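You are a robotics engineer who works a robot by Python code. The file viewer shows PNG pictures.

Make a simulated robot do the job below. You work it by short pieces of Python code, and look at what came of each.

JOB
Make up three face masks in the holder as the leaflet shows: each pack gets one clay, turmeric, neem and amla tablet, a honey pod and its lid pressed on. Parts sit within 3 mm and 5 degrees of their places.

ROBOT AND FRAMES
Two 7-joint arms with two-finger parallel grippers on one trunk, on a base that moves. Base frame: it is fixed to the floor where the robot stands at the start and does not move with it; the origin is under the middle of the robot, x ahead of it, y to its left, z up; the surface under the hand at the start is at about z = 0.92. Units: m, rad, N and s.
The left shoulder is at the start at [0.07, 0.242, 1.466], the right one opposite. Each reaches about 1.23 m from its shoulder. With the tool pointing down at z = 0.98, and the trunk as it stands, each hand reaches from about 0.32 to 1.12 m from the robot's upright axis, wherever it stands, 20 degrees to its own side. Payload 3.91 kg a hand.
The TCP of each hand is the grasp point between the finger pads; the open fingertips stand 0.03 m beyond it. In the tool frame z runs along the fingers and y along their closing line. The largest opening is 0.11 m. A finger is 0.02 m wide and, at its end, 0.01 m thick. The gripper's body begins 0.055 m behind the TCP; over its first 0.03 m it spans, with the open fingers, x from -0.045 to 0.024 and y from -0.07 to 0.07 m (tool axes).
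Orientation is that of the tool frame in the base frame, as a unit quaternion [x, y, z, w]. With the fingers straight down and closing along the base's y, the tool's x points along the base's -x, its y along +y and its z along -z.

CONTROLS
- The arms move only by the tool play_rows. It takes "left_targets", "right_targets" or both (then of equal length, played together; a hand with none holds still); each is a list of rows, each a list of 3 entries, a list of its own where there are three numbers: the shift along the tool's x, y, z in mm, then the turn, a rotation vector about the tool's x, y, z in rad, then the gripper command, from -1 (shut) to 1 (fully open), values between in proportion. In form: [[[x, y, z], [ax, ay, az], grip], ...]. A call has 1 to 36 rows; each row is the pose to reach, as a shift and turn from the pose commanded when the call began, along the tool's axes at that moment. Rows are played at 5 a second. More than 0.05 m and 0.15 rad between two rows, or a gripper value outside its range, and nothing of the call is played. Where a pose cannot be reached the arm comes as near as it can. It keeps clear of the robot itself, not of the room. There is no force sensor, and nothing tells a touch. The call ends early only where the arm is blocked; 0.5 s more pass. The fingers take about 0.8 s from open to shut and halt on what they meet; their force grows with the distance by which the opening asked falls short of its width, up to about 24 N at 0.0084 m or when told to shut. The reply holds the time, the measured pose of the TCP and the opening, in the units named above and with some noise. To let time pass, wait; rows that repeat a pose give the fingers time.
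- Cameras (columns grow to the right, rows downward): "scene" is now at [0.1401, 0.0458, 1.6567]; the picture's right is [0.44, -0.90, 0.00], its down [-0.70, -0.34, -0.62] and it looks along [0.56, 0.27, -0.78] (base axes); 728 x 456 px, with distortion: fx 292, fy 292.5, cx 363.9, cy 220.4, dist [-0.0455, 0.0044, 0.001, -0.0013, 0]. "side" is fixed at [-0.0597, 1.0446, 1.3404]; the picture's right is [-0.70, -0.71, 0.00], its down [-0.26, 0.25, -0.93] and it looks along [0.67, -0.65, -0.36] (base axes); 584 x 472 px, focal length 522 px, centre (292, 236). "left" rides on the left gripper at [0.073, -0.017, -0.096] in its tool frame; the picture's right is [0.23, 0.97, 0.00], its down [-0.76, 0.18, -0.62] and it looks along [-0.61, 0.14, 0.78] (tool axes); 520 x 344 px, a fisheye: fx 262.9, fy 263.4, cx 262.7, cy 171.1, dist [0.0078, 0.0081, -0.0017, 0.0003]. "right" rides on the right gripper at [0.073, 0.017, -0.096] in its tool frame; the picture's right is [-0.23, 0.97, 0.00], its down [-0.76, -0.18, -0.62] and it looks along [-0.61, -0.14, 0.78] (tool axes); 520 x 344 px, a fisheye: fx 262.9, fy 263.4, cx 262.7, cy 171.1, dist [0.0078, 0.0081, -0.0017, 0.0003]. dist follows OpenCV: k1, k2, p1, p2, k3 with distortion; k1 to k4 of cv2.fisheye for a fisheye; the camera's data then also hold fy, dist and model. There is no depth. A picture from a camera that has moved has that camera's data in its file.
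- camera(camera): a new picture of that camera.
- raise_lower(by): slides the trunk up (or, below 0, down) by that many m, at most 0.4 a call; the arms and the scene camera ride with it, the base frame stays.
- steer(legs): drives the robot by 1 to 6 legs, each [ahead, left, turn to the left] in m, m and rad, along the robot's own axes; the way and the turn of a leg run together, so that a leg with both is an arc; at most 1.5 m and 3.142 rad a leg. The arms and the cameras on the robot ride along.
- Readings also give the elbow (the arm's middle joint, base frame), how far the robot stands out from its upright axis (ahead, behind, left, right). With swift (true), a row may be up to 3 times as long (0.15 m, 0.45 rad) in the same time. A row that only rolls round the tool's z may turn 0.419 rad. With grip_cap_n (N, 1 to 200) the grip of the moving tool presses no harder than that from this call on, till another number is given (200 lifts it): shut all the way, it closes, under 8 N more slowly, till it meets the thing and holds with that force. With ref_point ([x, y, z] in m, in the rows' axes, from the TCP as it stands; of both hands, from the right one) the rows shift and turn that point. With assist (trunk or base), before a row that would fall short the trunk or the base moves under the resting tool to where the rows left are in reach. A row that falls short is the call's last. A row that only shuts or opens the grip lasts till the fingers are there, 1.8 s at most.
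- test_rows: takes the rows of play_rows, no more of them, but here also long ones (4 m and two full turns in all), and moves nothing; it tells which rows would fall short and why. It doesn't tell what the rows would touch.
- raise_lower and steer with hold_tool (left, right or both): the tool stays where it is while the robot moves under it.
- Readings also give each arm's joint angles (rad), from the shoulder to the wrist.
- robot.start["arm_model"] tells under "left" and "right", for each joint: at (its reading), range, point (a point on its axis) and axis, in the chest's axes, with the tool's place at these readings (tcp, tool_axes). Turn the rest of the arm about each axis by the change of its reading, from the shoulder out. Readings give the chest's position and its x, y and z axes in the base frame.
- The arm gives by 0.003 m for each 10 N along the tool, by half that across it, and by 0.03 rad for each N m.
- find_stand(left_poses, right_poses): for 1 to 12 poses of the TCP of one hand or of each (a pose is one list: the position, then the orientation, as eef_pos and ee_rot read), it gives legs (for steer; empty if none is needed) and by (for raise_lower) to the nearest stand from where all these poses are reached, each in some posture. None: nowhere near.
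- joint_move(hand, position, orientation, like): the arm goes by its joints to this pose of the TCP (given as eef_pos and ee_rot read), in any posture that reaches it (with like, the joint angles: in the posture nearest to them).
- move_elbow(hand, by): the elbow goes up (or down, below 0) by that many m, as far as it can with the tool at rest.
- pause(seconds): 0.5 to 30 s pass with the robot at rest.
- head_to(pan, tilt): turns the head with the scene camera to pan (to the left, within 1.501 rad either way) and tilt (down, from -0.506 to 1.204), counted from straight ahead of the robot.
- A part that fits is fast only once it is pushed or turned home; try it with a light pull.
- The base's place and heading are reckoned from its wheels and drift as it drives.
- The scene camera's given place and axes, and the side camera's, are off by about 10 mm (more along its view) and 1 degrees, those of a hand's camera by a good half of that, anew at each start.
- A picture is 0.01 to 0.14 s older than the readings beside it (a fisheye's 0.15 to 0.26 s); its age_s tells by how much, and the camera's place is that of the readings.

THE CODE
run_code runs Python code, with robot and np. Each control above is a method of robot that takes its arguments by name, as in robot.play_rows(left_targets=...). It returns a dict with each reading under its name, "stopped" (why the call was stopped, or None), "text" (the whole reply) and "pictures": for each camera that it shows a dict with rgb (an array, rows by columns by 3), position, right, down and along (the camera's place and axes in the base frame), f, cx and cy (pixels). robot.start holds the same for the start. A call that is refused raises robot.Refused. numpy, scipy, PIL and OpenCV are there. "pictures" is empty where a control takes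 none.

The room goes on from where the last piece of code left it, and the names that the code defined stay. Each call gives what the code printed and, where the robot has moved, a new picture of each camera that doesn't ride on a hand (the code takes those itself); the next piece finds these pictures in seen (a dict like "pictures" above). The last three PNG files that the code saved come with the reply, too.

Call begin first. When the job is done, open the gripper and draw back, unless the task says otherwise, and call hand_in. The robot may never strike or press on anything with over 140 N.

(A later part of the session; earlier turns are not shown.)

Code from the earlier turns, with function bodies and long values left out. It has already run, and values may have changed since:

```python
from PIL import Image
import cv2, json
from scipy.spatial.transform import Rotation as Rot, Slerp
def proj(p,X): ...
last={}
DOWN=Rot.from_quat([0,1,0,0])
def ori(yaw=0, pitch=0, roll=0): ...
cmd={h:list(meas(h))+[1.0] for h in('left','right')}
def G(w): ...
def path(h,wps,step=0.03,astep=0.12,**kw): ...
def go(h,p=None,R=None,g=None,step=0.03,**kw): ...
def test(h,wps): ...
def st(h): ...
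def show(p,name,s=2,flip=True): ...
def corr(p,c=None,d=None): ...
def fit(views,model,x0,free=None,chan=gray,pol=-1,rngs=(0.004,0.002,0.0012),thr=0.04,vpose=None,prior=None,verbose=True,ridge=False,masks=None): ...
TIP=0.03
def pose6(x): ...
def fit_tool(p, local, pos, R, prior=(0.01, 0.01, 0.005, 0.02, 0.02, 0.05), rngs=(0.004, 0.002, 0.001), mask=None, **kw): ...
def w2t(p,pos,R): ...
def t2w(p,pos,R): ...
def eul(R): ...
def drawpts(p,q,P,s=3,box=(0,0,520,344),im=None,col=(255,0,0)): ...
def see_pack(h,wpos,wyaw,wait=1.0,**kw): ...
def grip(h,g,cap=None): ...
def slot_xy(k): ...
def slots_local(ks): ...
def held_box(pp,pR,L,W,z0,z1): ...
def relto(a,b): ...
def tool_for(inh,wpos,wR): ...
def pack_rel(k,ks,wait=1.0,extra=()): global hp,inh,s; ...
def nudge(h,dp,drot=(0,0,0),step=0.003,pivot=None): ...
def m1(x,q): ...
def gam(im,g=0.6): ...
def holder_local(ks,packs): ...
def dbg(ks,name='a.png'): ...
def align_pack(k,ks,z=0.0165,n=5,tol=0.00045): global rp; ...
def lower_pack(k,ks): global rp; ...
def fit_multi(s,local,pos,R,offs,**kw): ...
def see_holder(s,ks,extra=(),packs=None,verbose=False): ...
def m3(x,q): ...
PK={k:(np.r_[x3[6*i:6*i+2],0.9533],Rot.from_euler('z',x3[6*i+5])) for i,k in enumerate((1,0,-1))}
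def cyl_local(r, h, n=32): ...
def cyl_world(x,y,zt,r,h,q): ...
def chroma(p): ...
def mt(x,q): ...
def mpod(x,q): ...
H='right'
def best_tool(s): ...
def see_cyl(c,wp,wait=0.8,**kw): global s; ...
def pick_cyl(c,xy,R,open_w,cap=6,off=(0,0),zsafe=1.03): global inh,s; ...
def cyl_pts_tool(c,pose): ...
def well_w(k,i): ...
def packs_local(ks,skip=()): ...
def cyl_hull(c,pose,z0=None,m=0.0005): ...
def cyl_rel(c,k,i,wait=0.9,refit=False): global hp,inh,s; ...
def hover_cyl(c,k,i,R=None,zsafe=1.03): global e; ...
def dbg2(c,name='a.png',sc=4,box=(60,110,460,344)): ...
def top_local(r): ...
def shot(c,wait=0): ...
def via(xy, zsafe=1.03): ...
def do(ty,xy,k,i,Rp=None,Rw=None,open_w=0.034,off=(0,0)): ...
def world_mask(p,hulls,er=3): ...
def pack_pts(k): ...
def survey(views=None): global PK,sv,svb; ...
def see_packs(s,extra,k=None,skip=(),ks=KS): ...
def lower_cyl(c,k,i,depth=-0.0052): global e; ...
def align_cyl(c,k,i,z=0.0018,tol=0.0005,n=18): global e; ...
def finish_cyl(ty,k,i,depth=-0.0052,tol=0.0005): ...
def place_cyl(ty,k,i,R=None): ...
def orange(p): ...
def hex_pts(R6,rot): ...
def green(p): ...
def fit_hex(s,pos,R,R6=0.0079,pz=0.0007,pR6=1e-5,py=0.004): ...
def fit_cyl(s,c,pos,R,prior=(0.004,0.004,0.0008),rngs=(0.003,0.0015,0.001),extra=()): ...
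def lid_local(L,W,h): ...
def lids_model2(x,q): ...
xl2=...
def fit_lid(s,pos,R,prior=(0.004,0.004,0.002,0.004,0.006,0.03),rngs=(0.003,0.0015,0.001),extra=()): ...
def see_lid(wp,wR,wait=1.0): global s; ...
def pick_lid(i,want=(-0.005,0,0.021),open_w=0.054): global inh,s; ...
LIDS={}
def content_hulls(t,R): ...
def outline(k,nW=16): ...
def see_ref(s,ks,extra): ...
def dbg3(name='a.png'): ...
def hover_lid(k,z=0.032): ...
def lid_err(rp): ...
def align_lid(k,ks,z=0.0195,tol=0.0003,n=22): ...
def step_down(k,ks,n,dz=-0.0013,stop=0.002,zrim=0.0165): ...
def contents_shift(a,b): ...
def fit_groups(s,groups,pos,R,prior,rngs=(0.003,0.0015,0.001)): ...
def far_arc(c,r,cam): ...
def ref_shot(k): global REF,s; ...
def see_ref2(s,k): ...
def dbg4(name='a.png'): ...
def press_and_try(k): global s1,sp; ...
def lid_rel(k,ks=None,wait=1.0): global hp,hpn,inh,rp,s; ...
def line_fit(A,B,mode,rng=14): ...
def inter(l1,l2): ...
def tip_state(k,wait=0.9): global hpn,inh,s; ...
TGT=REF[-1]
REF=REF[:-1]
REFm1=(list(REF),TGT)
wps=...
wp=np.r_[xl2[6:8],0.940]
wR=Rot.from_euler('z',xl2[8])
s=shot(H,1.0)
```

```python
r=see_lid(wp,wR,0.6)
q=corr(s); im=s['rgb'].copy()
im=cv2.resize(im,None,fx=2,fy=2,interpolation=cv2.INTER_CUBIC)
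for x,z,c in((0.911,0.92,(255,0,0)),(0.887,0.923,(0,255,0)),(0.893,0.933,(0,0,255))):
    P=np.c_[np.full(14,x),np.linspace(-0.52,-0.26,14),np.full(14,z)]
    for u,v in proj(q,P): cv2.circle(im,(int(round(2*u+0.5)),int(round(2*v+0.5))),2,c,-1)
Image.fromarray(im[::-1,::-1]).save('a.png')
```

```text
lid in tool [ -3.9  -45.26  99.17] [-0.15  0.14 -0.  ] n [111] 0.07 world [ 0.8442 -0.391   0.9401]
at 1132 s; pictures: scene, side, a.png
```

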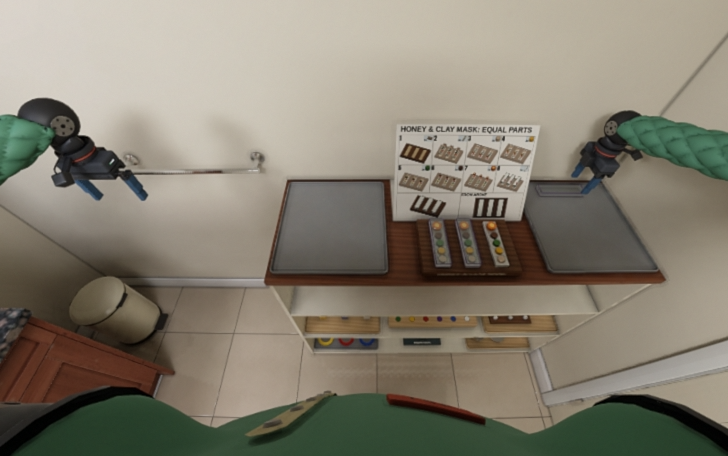

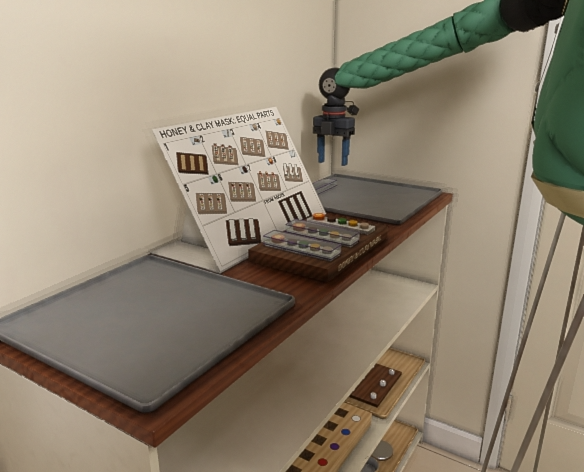

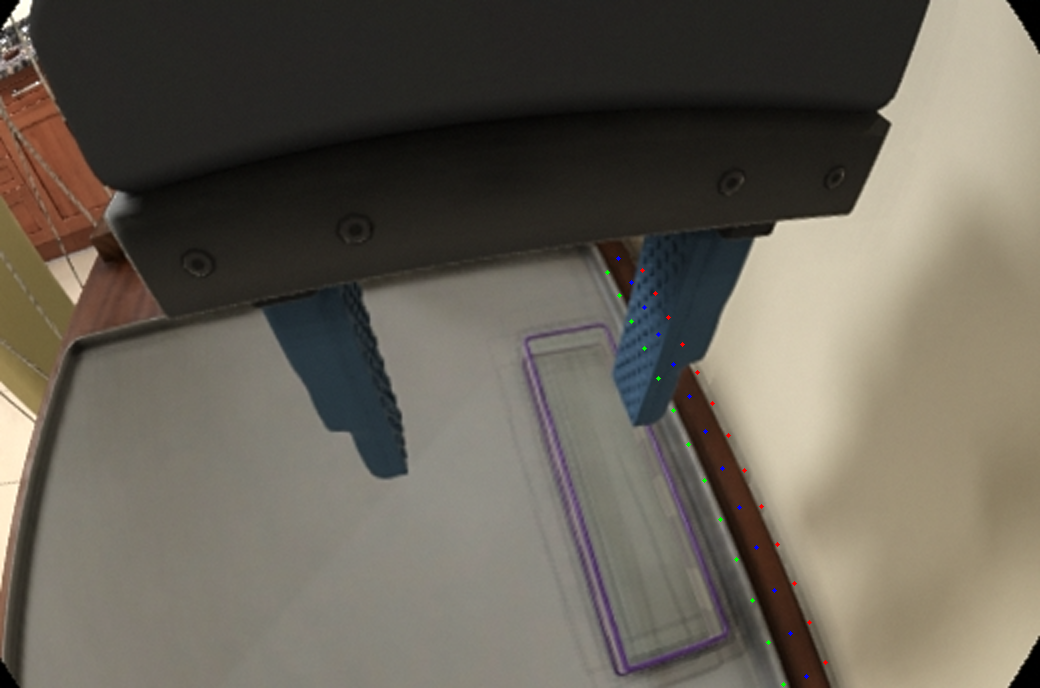

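```python
wp=np.array([0.8442,-0.391,0.940])
want=np.array([0,-0.0205,0.025])
R=cmd[H][1]; tg=wp-R.apply(want); print(tg)
path(H,[(np.r_[tg[:2],1.03],None,G(0.09)),(tg+[0,0,0.02],None,None,0.01)],step=0.012)
r=see_lid(wp,wR,1.2); st(H); print(s['w']); show(s,'a.png',2)
```

```text
[ 0.8237 -0.3911  0.965 ]
  lid in tool [ -0.25 -22.28  44.24] [ 0.29  0.04 -0.02] n [106] 0.11 world [ 0.8445 -0.391   0.9402]
right t 1135.0 pos [ 0.823  -0.3899  0.9855] err mm [-0.7  1.1  0.5] rot err deg [ 0.22 -0.27 -0.1 ] w 0.0901 elbow [ 0.36 -0.39  1.39] q [ 1.24  1.02 -1.69  1.12  1.59 -1.12 -1.48]
0.0901
at 1135 s; pictures: scene, side, a.png
```

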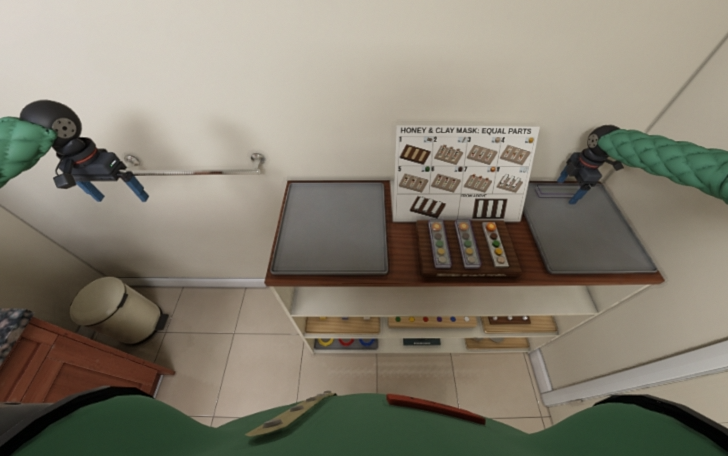

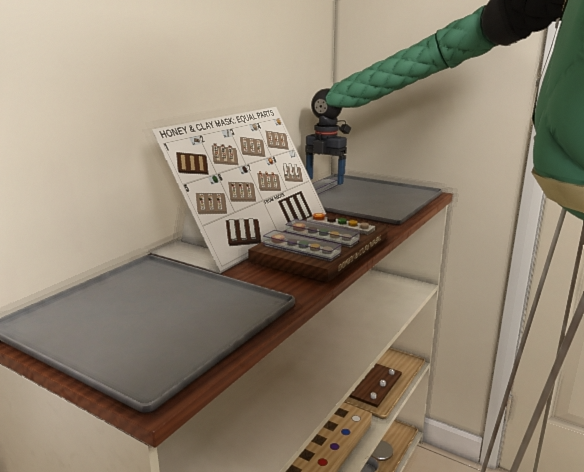

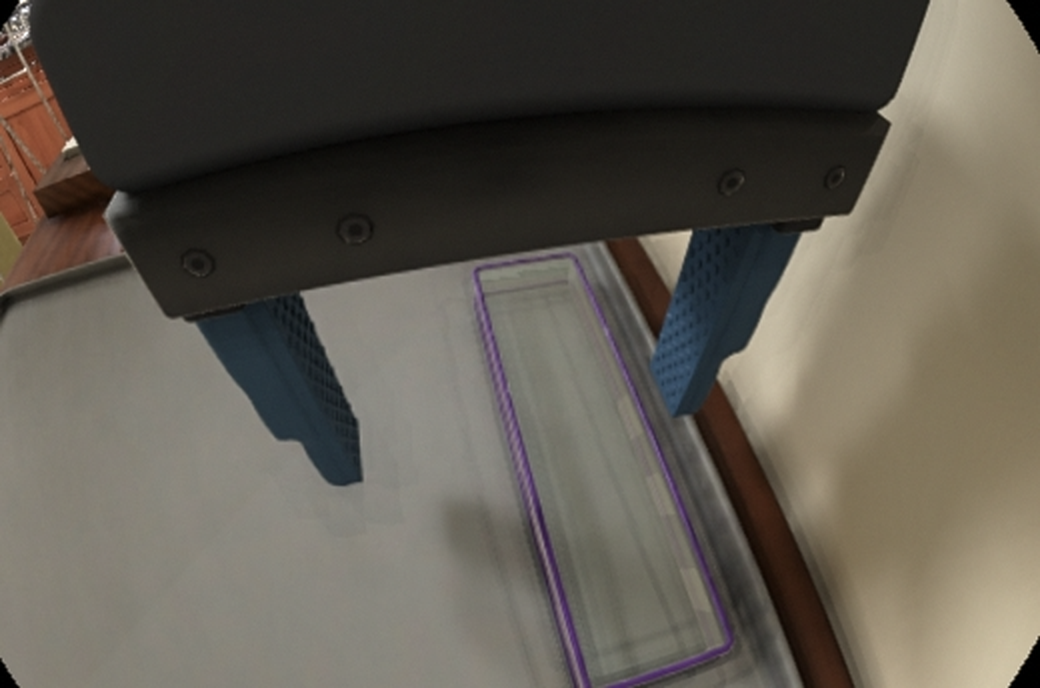

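```python
go(H,cmd[H][0]+R.apply(r[0]-want)+[0,0,0.007],step=0.005); r=see_lid(wp,wR)
if abs(r[0][1]-want[1])>0.001:
    go(H,cmd[H][0]+R.apply(r[0]-want)*[0.8,0.8,0],step=0.003); r=see_lid(wp,wR)
assert abs(r[0][1]-want[1])<0.0015
go(H,cmd[H][0]+R.apply(r[0]-want)*[0.5,0.5,1],step=0.003); r=see_lid(wp,wR); st(H); show(s,'a.png',2)
```

```text
lid in tool [ -0.35 -19.95  32.1 ] [ 0.29  0.08 -0.02] n [98] 0.13 world [ 0.8448 -0.3905  0.9406]
  lid in tool [ -0.17 -20.64  25.52] [ 0.28  0.1  -0.04] n [87] 0.02 world [ 0.8441 -0.3908  0.9399]
right t 1138.8 pos [ 0.8247 -0.3908  0.9656] err mm [-0.5 -0.2 -0.1] rot err deg [ 0.22 -0.27 -0.19] w 0.0901 elbow [ 0.36 -0.39  1.38] q [ 1.22  1.   -1.68  1.08  1.6  -1.1  -1.5 ]
at 1139 s; pictures: scene, side, a.png
```

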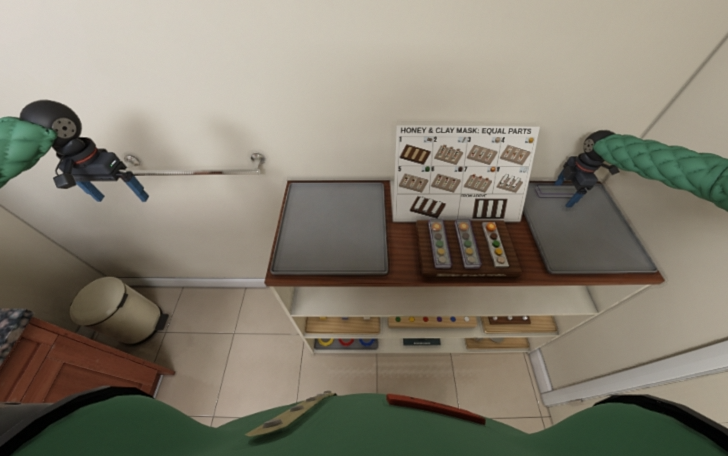

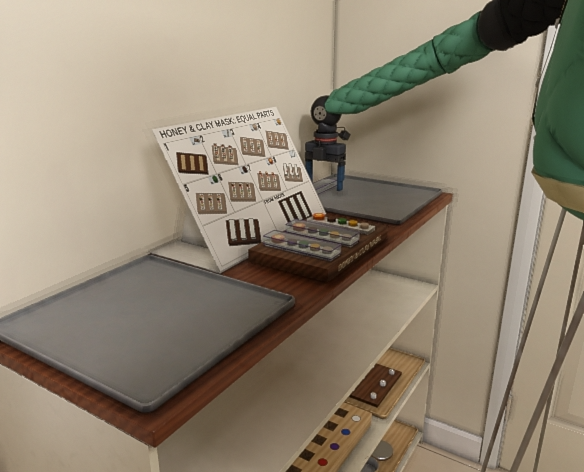

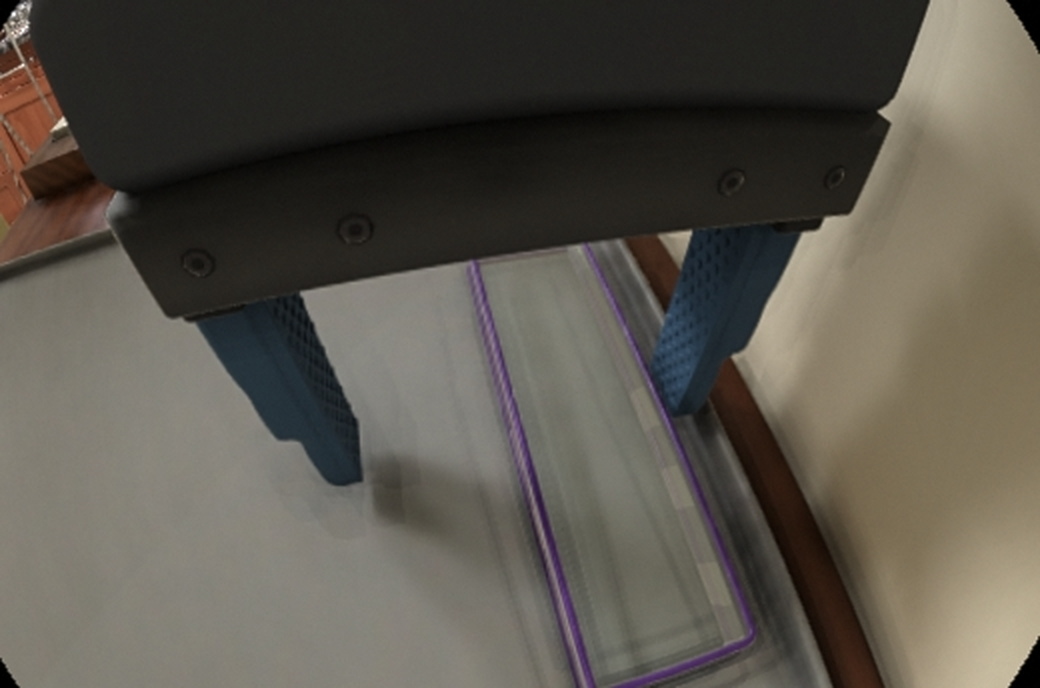

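```python
p=cmd[H][0].copy()
path(H,[(None,None,G(0.084)),(None,None,G(0.078)),(p+[0,0,-0.001],None,G(0.072)),(p+[0,0,-0.002],None,G(0.066)),(p+[0,0,-0.003],None,G(0.060)),(None,None,G(0.054)),(None,None,G(0.048)),(None,None,G(0.048))],grip_cap_n=10)
robot.pause(seconds=0.5)
print(grip(H,G(0.056)))
wp2=np.array([0.8245+0.024-0.0215,-0.391,0.940])
r=see_lid(wp2,wR,1.0); show(s,'a.png',2)
```

```text
0.0561
  lid in tool [-0.05 -3.04 22.16] [ 0.05 -0.01 -0.13] n [76] 0.16 world [ 0.8274 -0.3908  0.9404]
at 1145 s; pictures: scene, side, a.png
```

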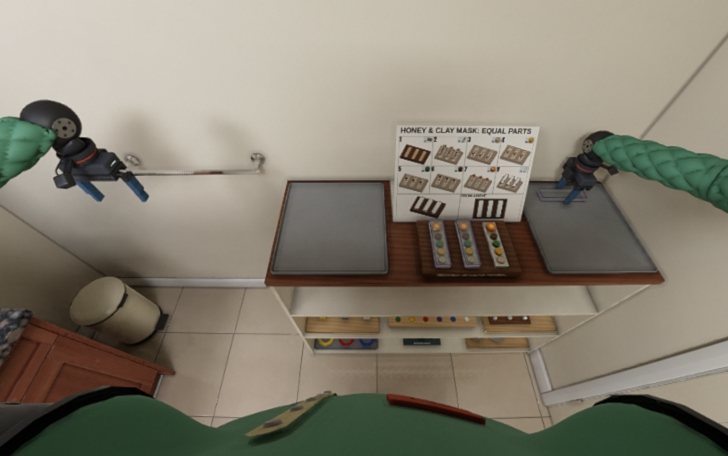

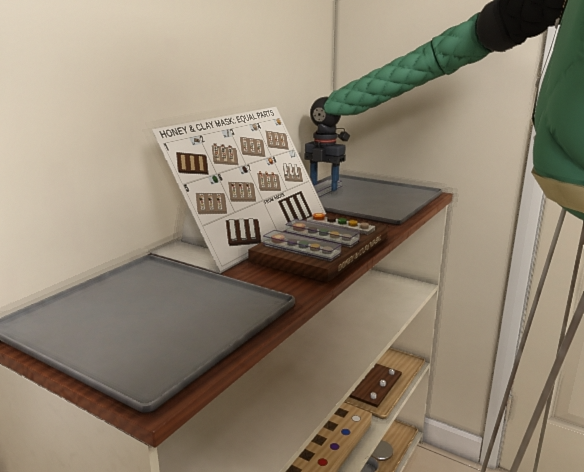

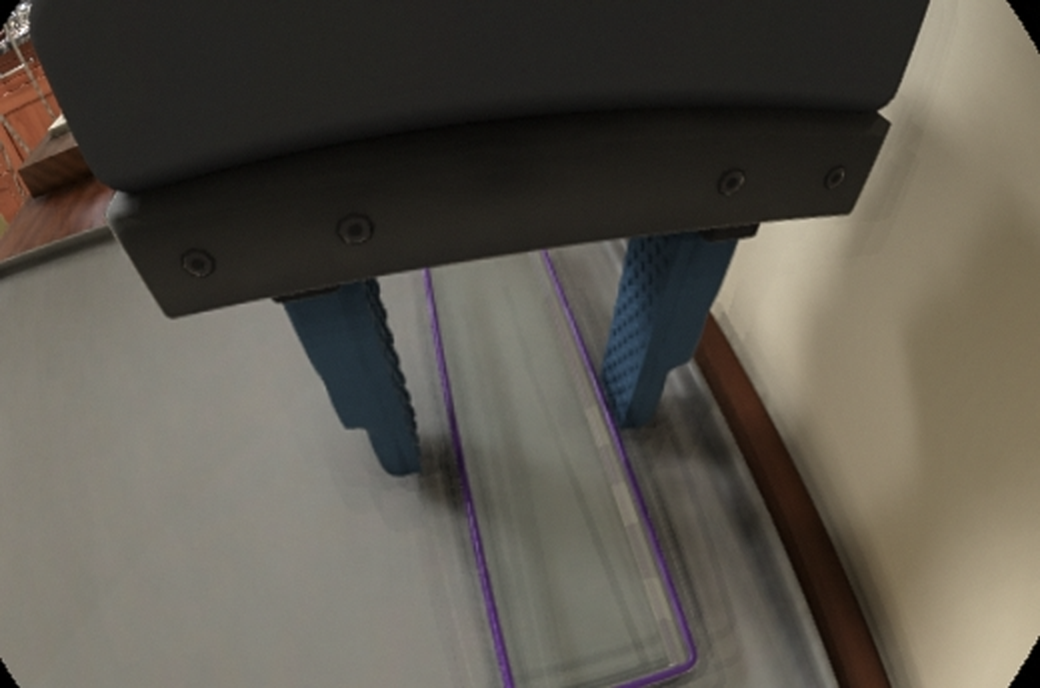

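```python
wp=np.array([0.8274,-0.3908,0.940]); want=np.array([-0.005,0,0.021])
go(H,cmd[H][0]+R.apply(r[0]-want),step=0.003); r=see_lid(wp,wR)
if np.abs(r[0]-want).max()>0.0009:
    go(H,cmd[H][0]+R.apply(r[0]-want)*0.7,step=0.003); r=see_lid(wp,wR)
w=grip(H,-1,10); print('  width',w); assert 0.040<w<0.047
path(H,[(cmd[H][0]+[0,0,0.015],None,None,0.005),(np.r_[cmd[H][0][0]-0.02,cmd[H][0][1],1.03],None,None,0.015)])
s=shot(H,0.8); inh=fit_lid(s,np.array([r[0][0],0.0002,r[0][2]]),r[1],prior=(0.002,0.001,0.001,0.004,0.006,0.02))
print('  in hand',(inh[0]*1000).round(2),eul(DOWN*inh[1]),fit.n,round(fit.e,2),s['w'])
show(s,'a.png',2)
```

```text
lid in tool [-5.05 -0.11 21.44] [-0.01 -0.   -0.14] n [86] 0.14 world [ 0.8279 -0.3903  0.94  ]
  width 0.0428
  in hand [-5.41 -0.02 21.24] [-0.01  0.06 -0.18] [55] 0.02 0.0428
at 1151 s; pictures: scene, side, a.png
```

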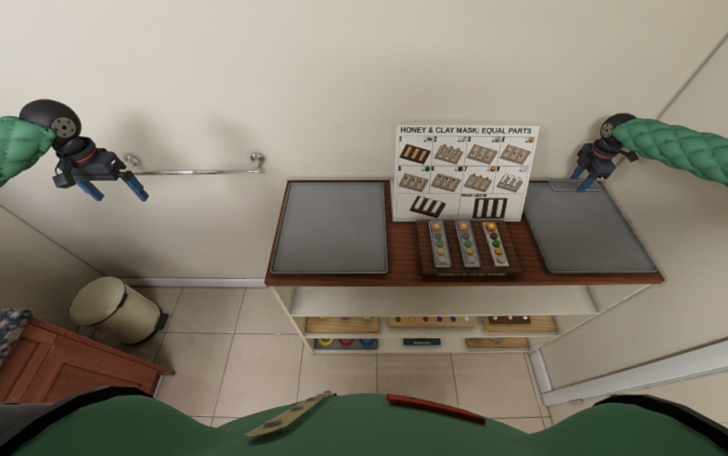

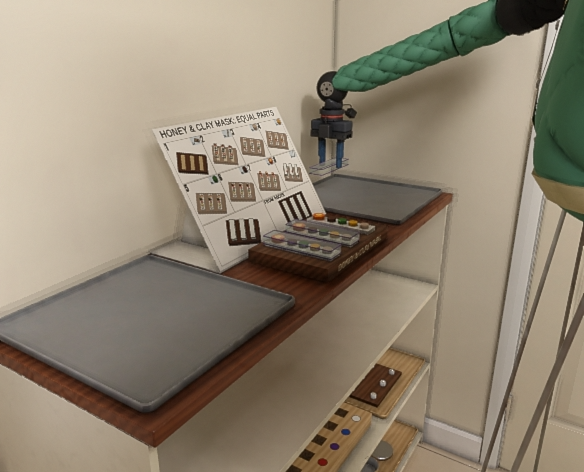

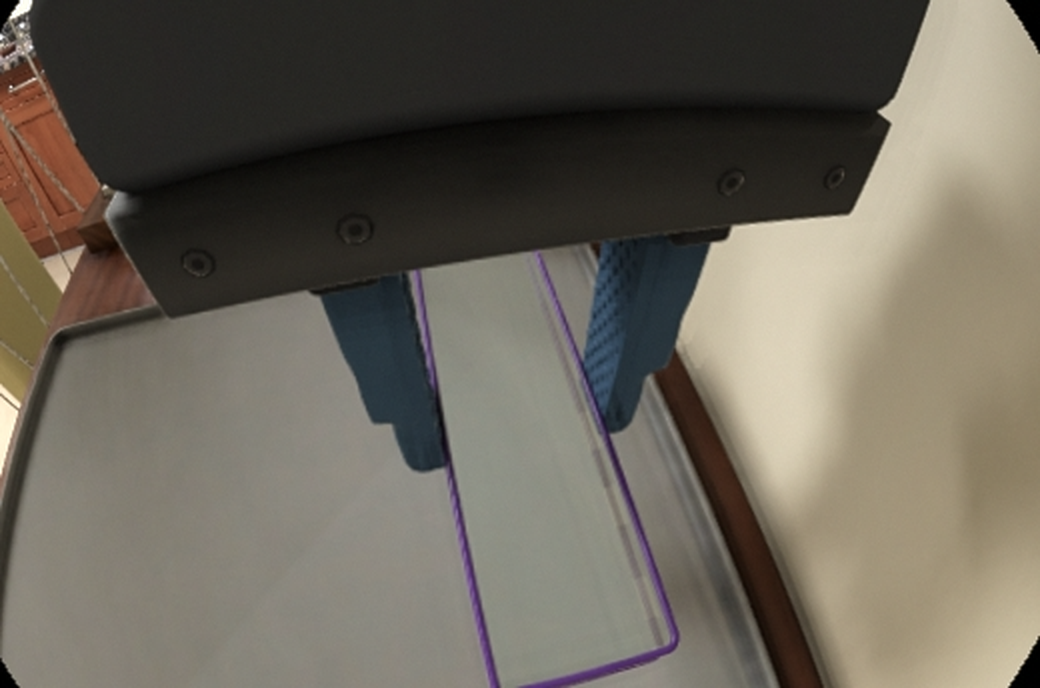

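```python
hover_lid(-1); st(H)
lid_rel(-1,wait=1.5); dbg4()
```

```text
right t 1157.4 pos [ 0.6054 -0.0851  1.0069] err mm [0.3 0.5 0.4] rot err deg [-0.13  0.07 -0.38] w 0.0428 elbow [ 0.3  -0.43  1.4 ] q [ 1.18  1.16 -1.72  2.01  1.19 -1.19  0.92]
  lid-pack mm [-0.04  0.25 31.34] [-0.06 -0.   -0.29] | refit [-0.13  0.32 31.84] | pack shift [0.17 0.21] 0.18 n 248 [80] dz 0.4
at 1159 s; pictures: scene, side, a.png
```

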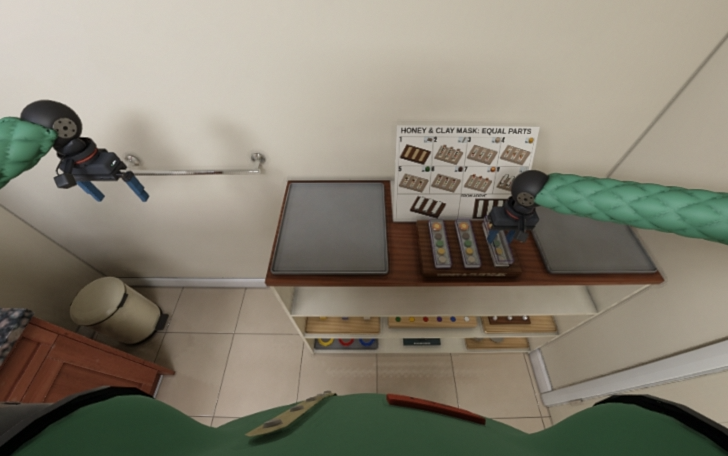

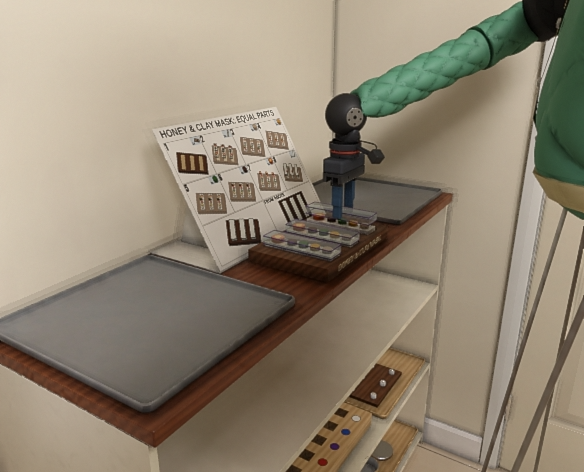

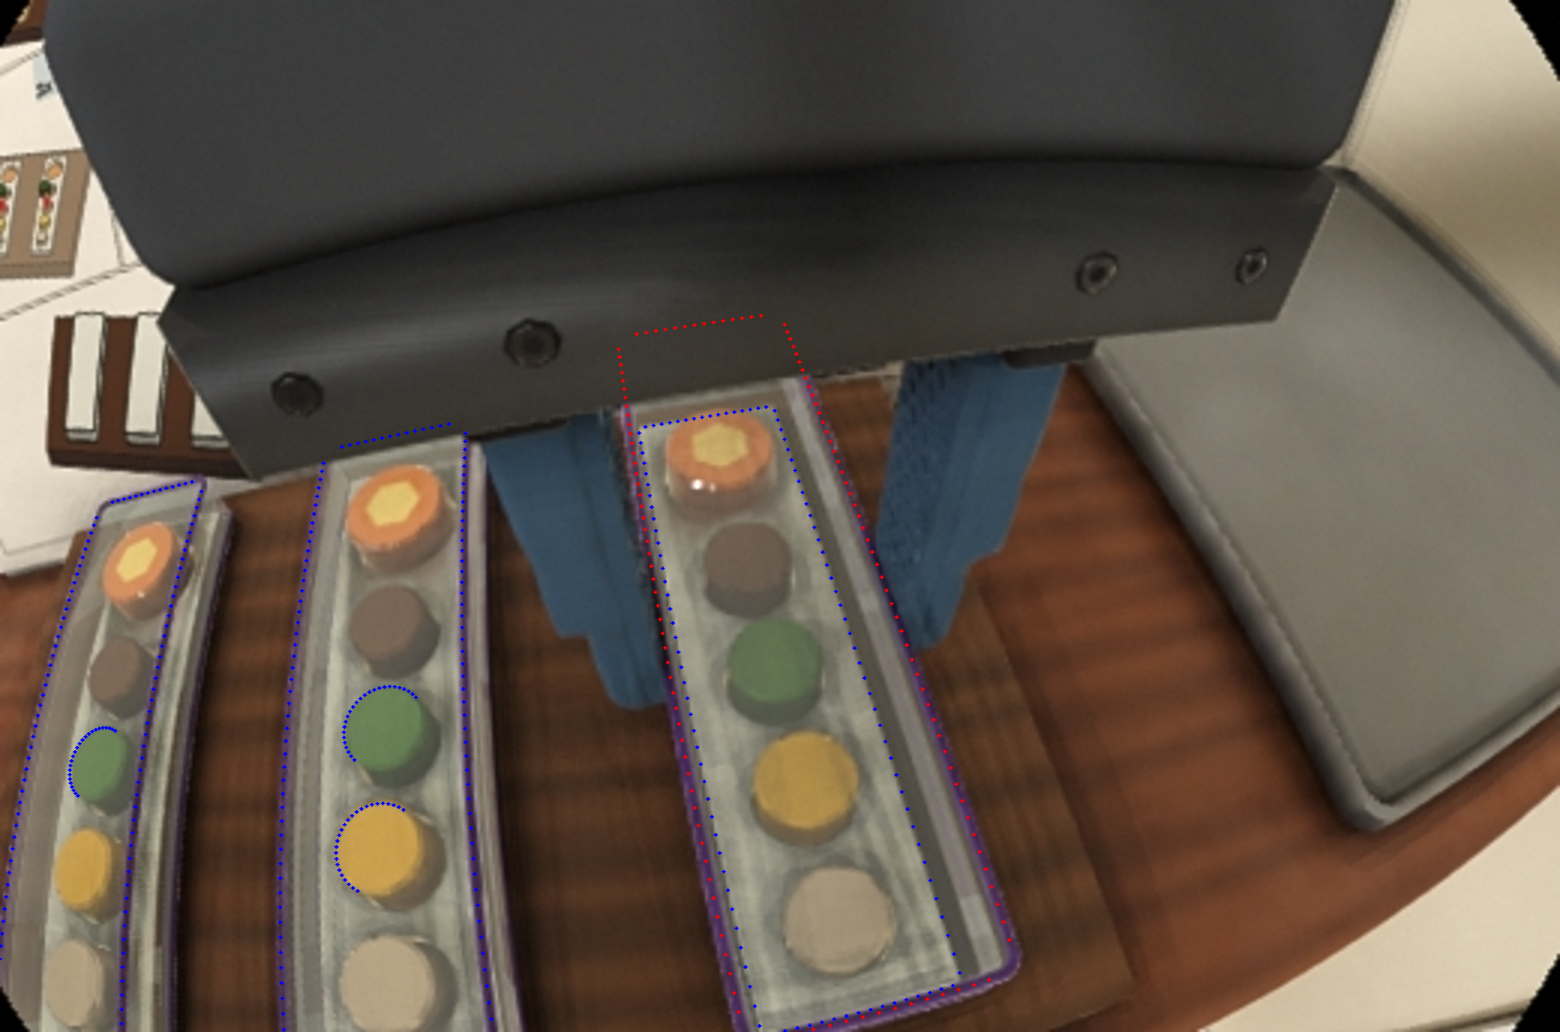

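```python
print(align_lid(-1,None,z=0.019)); dbg4()
```

```text
lid-pack mm [-0.43 -0.39 19.71] [-0.11  0.04  0.36] | refit [-0.5  -0.32 20.19] | pack shift [0.1 0.2] 0.0 n 229 [79] dz -1.1
  lid-pack mm [-0.35 -0.38 19.63] [-0.08  0.05  0.42] | refit [-0.41 -0.33 20.13] | pack shift [0.03 0.22] -0.05 n 229 [79] dz -0.8
  lid-pack mm [-0.29  0.1  19.7 ] [ 0.3  -0.3  -0.26] | refit [-0.38  0.15 20.22] | pack shift [-0.04  0.21] 0.15 n 229 [78] dz -0.1
  lid-pack mm [-0.07  0.15 18.55] [ 0.32 -0.27 -0.22] | refit [-0.18  0.2  19.09] | pack shift [-0.02  0.23] 0.12 n 231 [79] dz -0.3
  lid-pack mm [-0.09  0.15 18.53] [ 0.33 -0.26 -0.28] | refit [-0.19  0.2  19.07] | pack shift [-0.    0.24] 0.18 n 232 [78] dz -0.5
  lid-pack mm [ 0.1   0.37 18.58] [-0.25  0.29  0.3 ] | refit [ 0.    0.45 19.11] | pack shift [0.05 0.14] 0.1 n 226 [80] dz -1.4
  lid-pack mm [-0.9   0.28 19.67] [-0.27  0.28  0.4 ] | refit [-0.99  0.33 20.17] | pack shift [0.01 0.24] -0.02 n 225 [78] dz -0.8
  lid-pack mm [ 0.13  0.13 18.68] [ 0.2  -0.15 -0.17] | refit [ 0.01  0.19 19.22] | pack shift [0.08 0.21] 0.07 n 221 [79] dz -1.3
True
at 1171 s; pictures: scene, side, a.png
```

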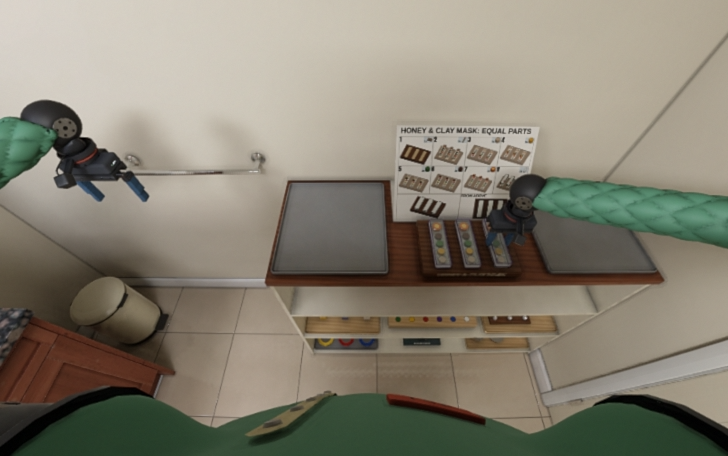

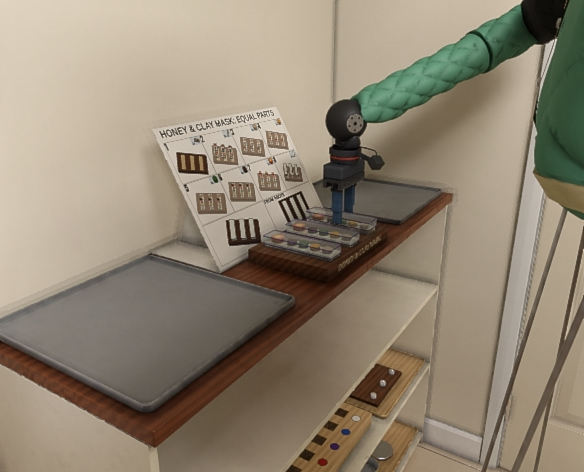

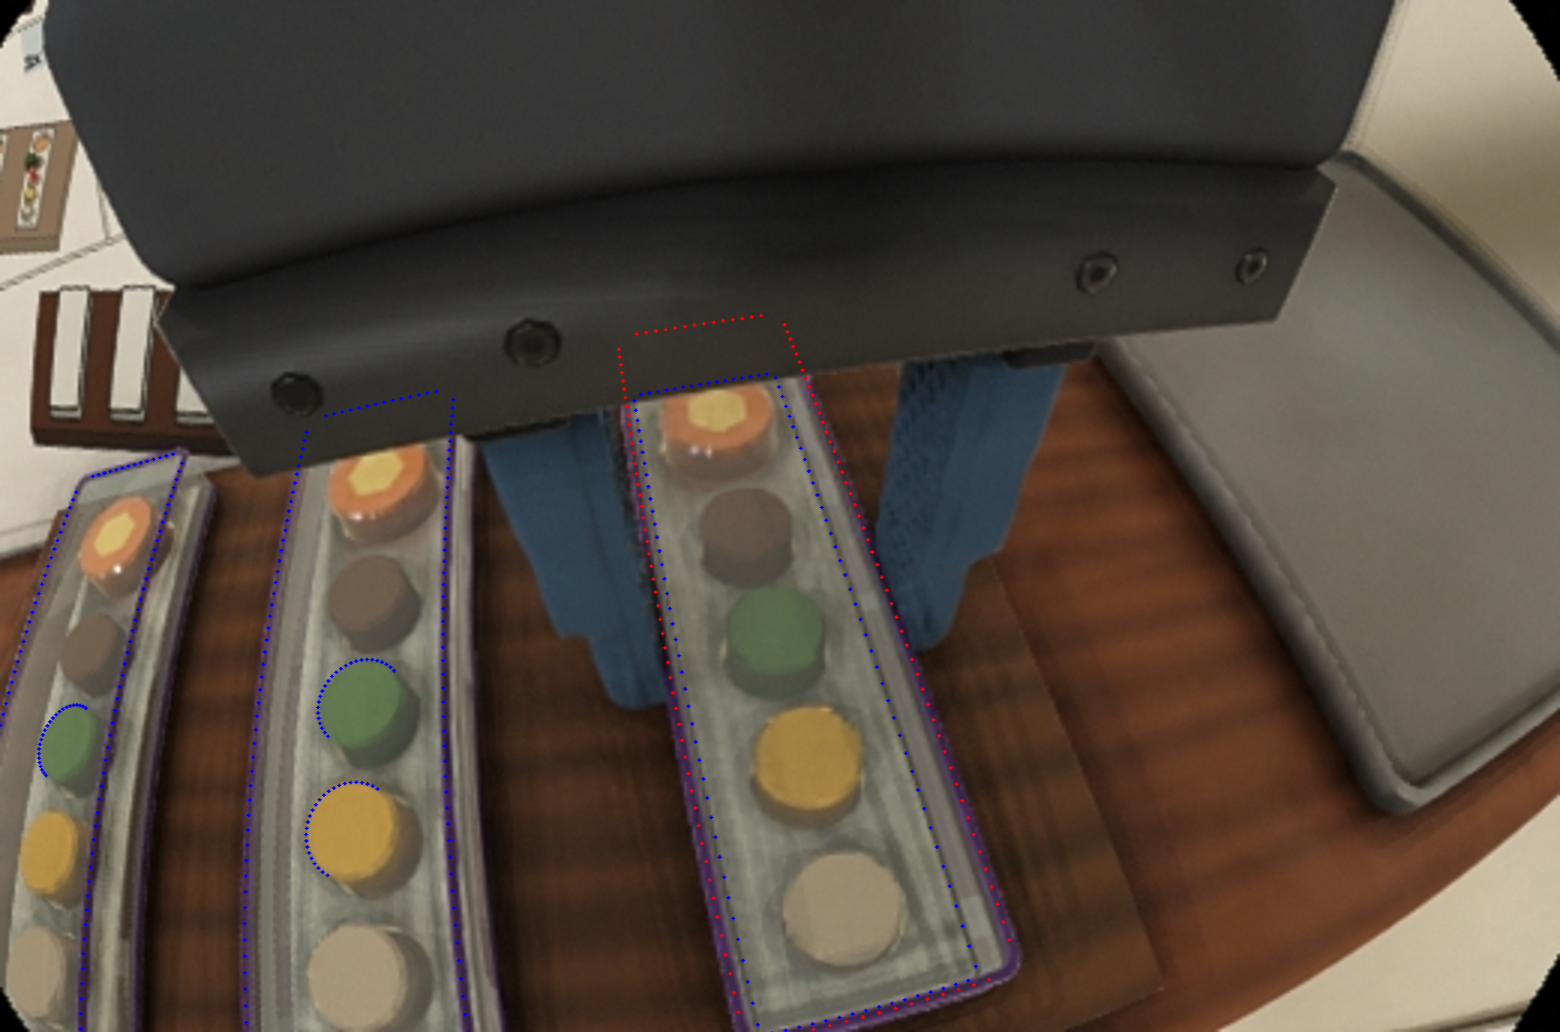

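```python
print(step_down(-1,None,10)); dbg4()
```

```text
lid-pack mm [ 0.16 -1.   17.79] [ 0.18 -0.2   0.01] | refit [ 0.05 -0.95 18.36] | pack shift [0.04 0.22] -0.14 n 222 [80] dz -0.5
  lid-pack mm [ 0.47 -0.03 16.61] [ 0.23 -0.2  -0.04] | refit [ 0.38  0.03 17.15] | pack shift [-0.24  0.28] -0.09 n 225 [80] dz -0.5
  lid-pack mm [ 0.19  0.05 15.18] [ 0.23 -0.24 -0.19] | refit [ 0.05  0.13 15.7 ] | pack shift [-0.33  0.19] 0.03 n 221 [80] dz -1.0
  lid-pack mm [ 0.05 -0.03 14.55] [ 0.12 -0.19 -0.25] | refit [-0.04  0.04 15.08] | pack shift [-0.1   0.12] 0.1 n 221 [80] dz 0.4
  lid-pack mm [ 0.29 -0.29 12.99] [ 0.15 -0.18 -0.07] | refit [ 0.18 -0.25 13.56] | pack shift [-0.06  0.3 ] -0.05 n 218 [79] dz -1.1
  lid-pack mm [ 0.13 -0.23 12.36] [ 0.21 -0.12 -0.24] | refit [ 0.04 -0.18 12.96] | pack shift [-0.11  0.36] 0.13 n 214 [79] dz -0.2
  lid-pack mm [ 0.16 -0.19 12.27] [ 0.21 -0.14 -0.19] | refit [ 0.08 -0.15 12.84] | pack shift [-0.05  0.36] 0.08 n 211 [79] dz 1.1
0.0026896134297954236
at 1182 s; pictures: scene, side, a.png
```

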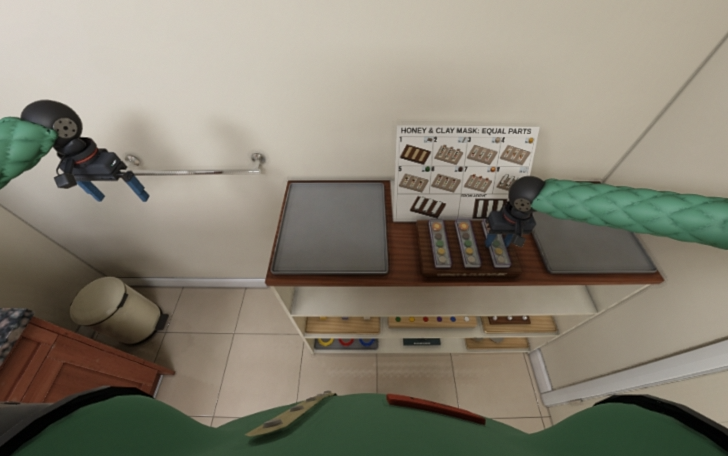

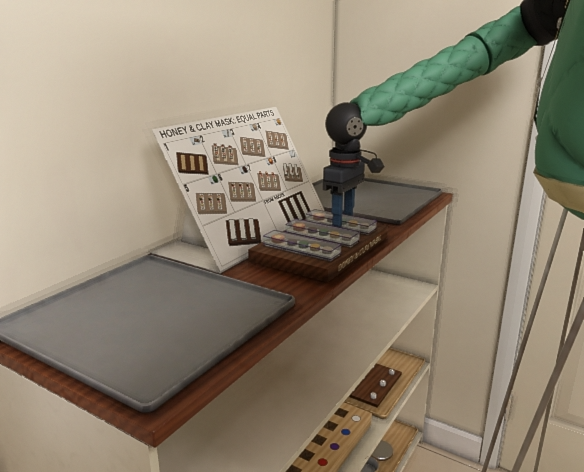

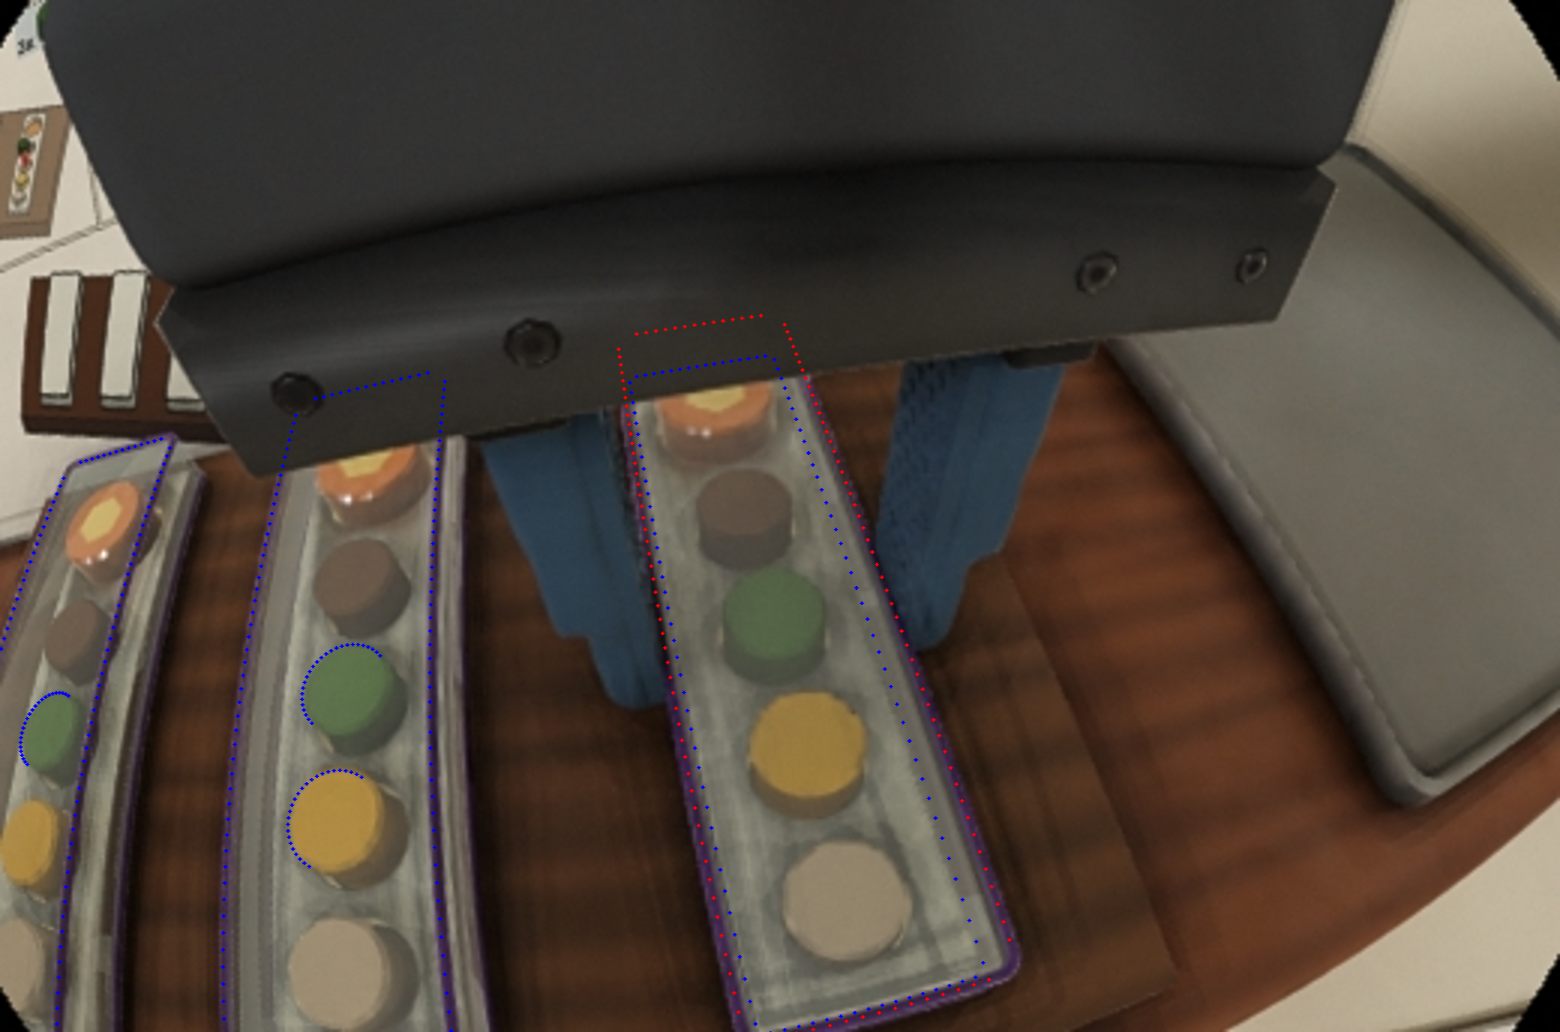

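```python
print(grip(H,-1,20)); step_down(-1,None,4,stop=0.01); sp=s
nudge(H,[0,0,0.0055],step=0.002); lid_rel(-1); print(contents_shift(sp,s))
```

```text
0.0426
  lid-pack mm [ 0.21 -0.18 12.26] [ 0.17 -0.1  -0.09] | refit [ 0.11 -0.13 12.85] | pack shift [0.21 0.04] -0.03 n 218 [80] dz 2.3
  lid-pack mm [ 0.31 -0.23 12.04] [ 0.2  -0.06 -0.08] | refit [ 0.22 -0.17 12.61] | pack shift [0.17 0.23] -0.03 n 213 [79] dz 3.6
  lid-pack mm [ 0.38 -0.26 11.96] [ 0.21 -0.15 -0.14] | refit [ 0.28 -0.2  12.57] | pack shift [0.01 0.42] 0.01 n 219 [79] dz 5.2
  lid-pack mm [ 0.48 -0.25 11.78] [ 0.25 -0.17 -0.02] | refit [ 0.35 -0.19 12.36] | pack shift [-0.05  0.56] -0.1 n 218 [79] dz 6.5
  lid-pack mm [ 0.16 -0.18 12.25] [ 0.18 -0.16 -0.13] | refit [ 0.05 -0.11 12.85] | pack shift [0.07 0.38] 0.03 n 215 [79] dz 1.2
[array([0.02, 0.01]), array([-0.08,  0.13])]
at 1190 s; pictures: scene, side
```

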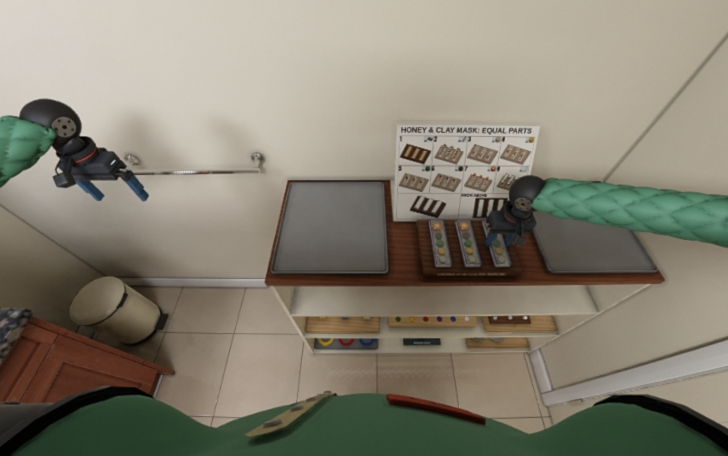

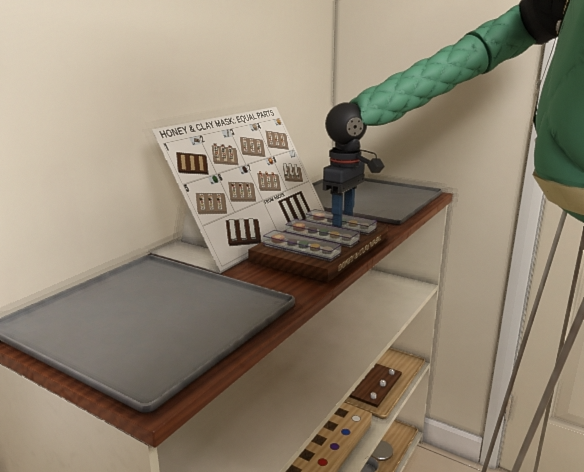

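```python
print(grip(H,G(0.054))); LIDS[-1]=True
nudge(H,[0,0,0.03],step=0.008)
print(grip(H,-1))
go(H,np.r_[PK[-1][0][:2],0.9533+TIP+0.020],ori(0),step=0.005)
REF=REFm1[0]+[REFm1[1]]
tip,ov=tip_state(-1,1.2); show(s,'a.png',2)
```

```text
0.0538
0.0001
  tip mm [-1.2  -0.75 19.01] cmd tip z 20.0 over -0.99 | lid [-0.03  0.32 13.35] [-0.   -0.02 -0.03] [71] 271
at 1196 s; pictures: scene, side, a.png
```

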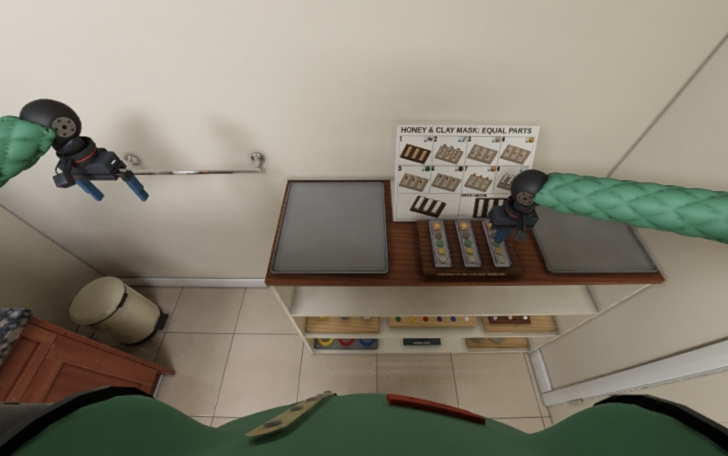

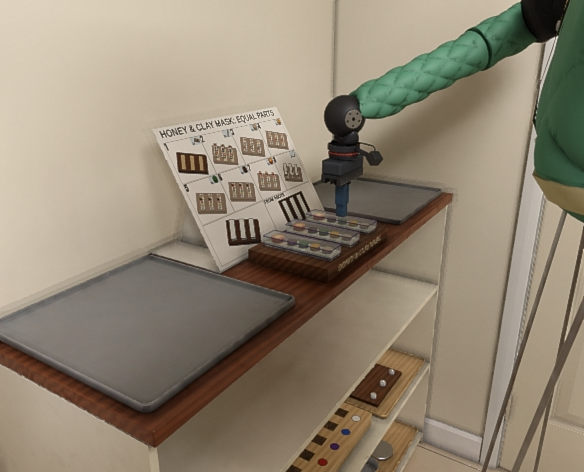

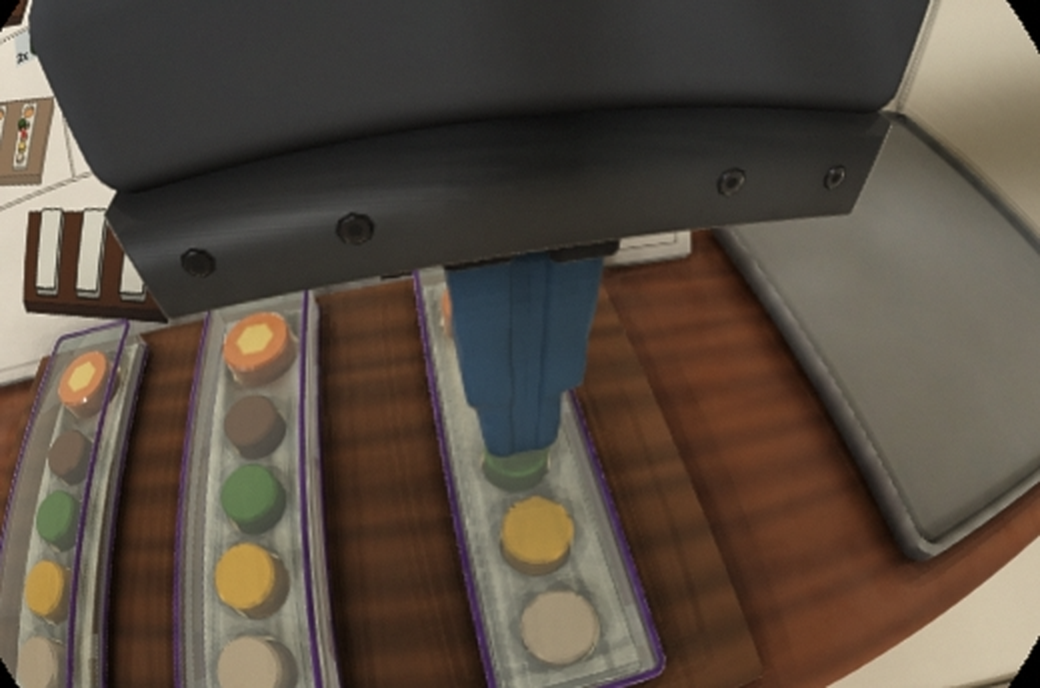

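```python
nudge(H,[0.0008,0.0008,-0.004],step=0.002); tip,ov=tip_state(-1)
for j in range(6):
    nudge(H,[0,0,-0.002],step=0.001); tip,ov=tip_state(-1,0.7)
    if ov>0.009: break
robot.pause(seconds=0.8)
nudge(H,[0,0,0.012],step=0.002); nudge(H,[0,0,0.005],step=0.003); tip_state(-1)
```

```text
tip mm [ 0.23  0.25 15.94] cmd tip z 16.0 over -0.06 | lid [ 0.    0.31 13.43] [-0.   -0.03 -0.03] [69] 266
  tip mm [ 0.32  0.25 15.78] cmd tip z 14.0 over 1.78 | lid [ 0.1   0.3  13.32] [-0.   -0.02  0.  ] [69] 264
  tip mm [ 0.26  0.31 15.84] cmd tip z 12.0 over 3.84 | lid [-0.    0.35 13.56] [-0.   -0.02 -0.01] [69] 261
  tip mm [ 0.23  0.29 15.81] cmd tip z 10.0 over 5.81 | lid [ 0.    0.33 13.61] [-0.   -0.02 -0.02] [69] 261
  tip mm [ 0.37  0.31 15.62] cmd tip z 8.0 over 7.62 | lid [ 0.09  0.35 13.36] [-0.   -0.01 -0.02] [69] 264
  tip mm [ 0.38  0.3  15.55] cmd tip z 6.0 over 9.55 | lid [ 0.1   0.34 13.33] [-0.   -0.02 -0.04] [69] 260
  tip mm [-0.26  1.09 22.12] cmd tip z 23.0 over -0.88 | lid [-0.16  0.34 13.45] [-0.   -0.01 -0.04] [72] 273
at 1209 s; pictures: scene, side
```

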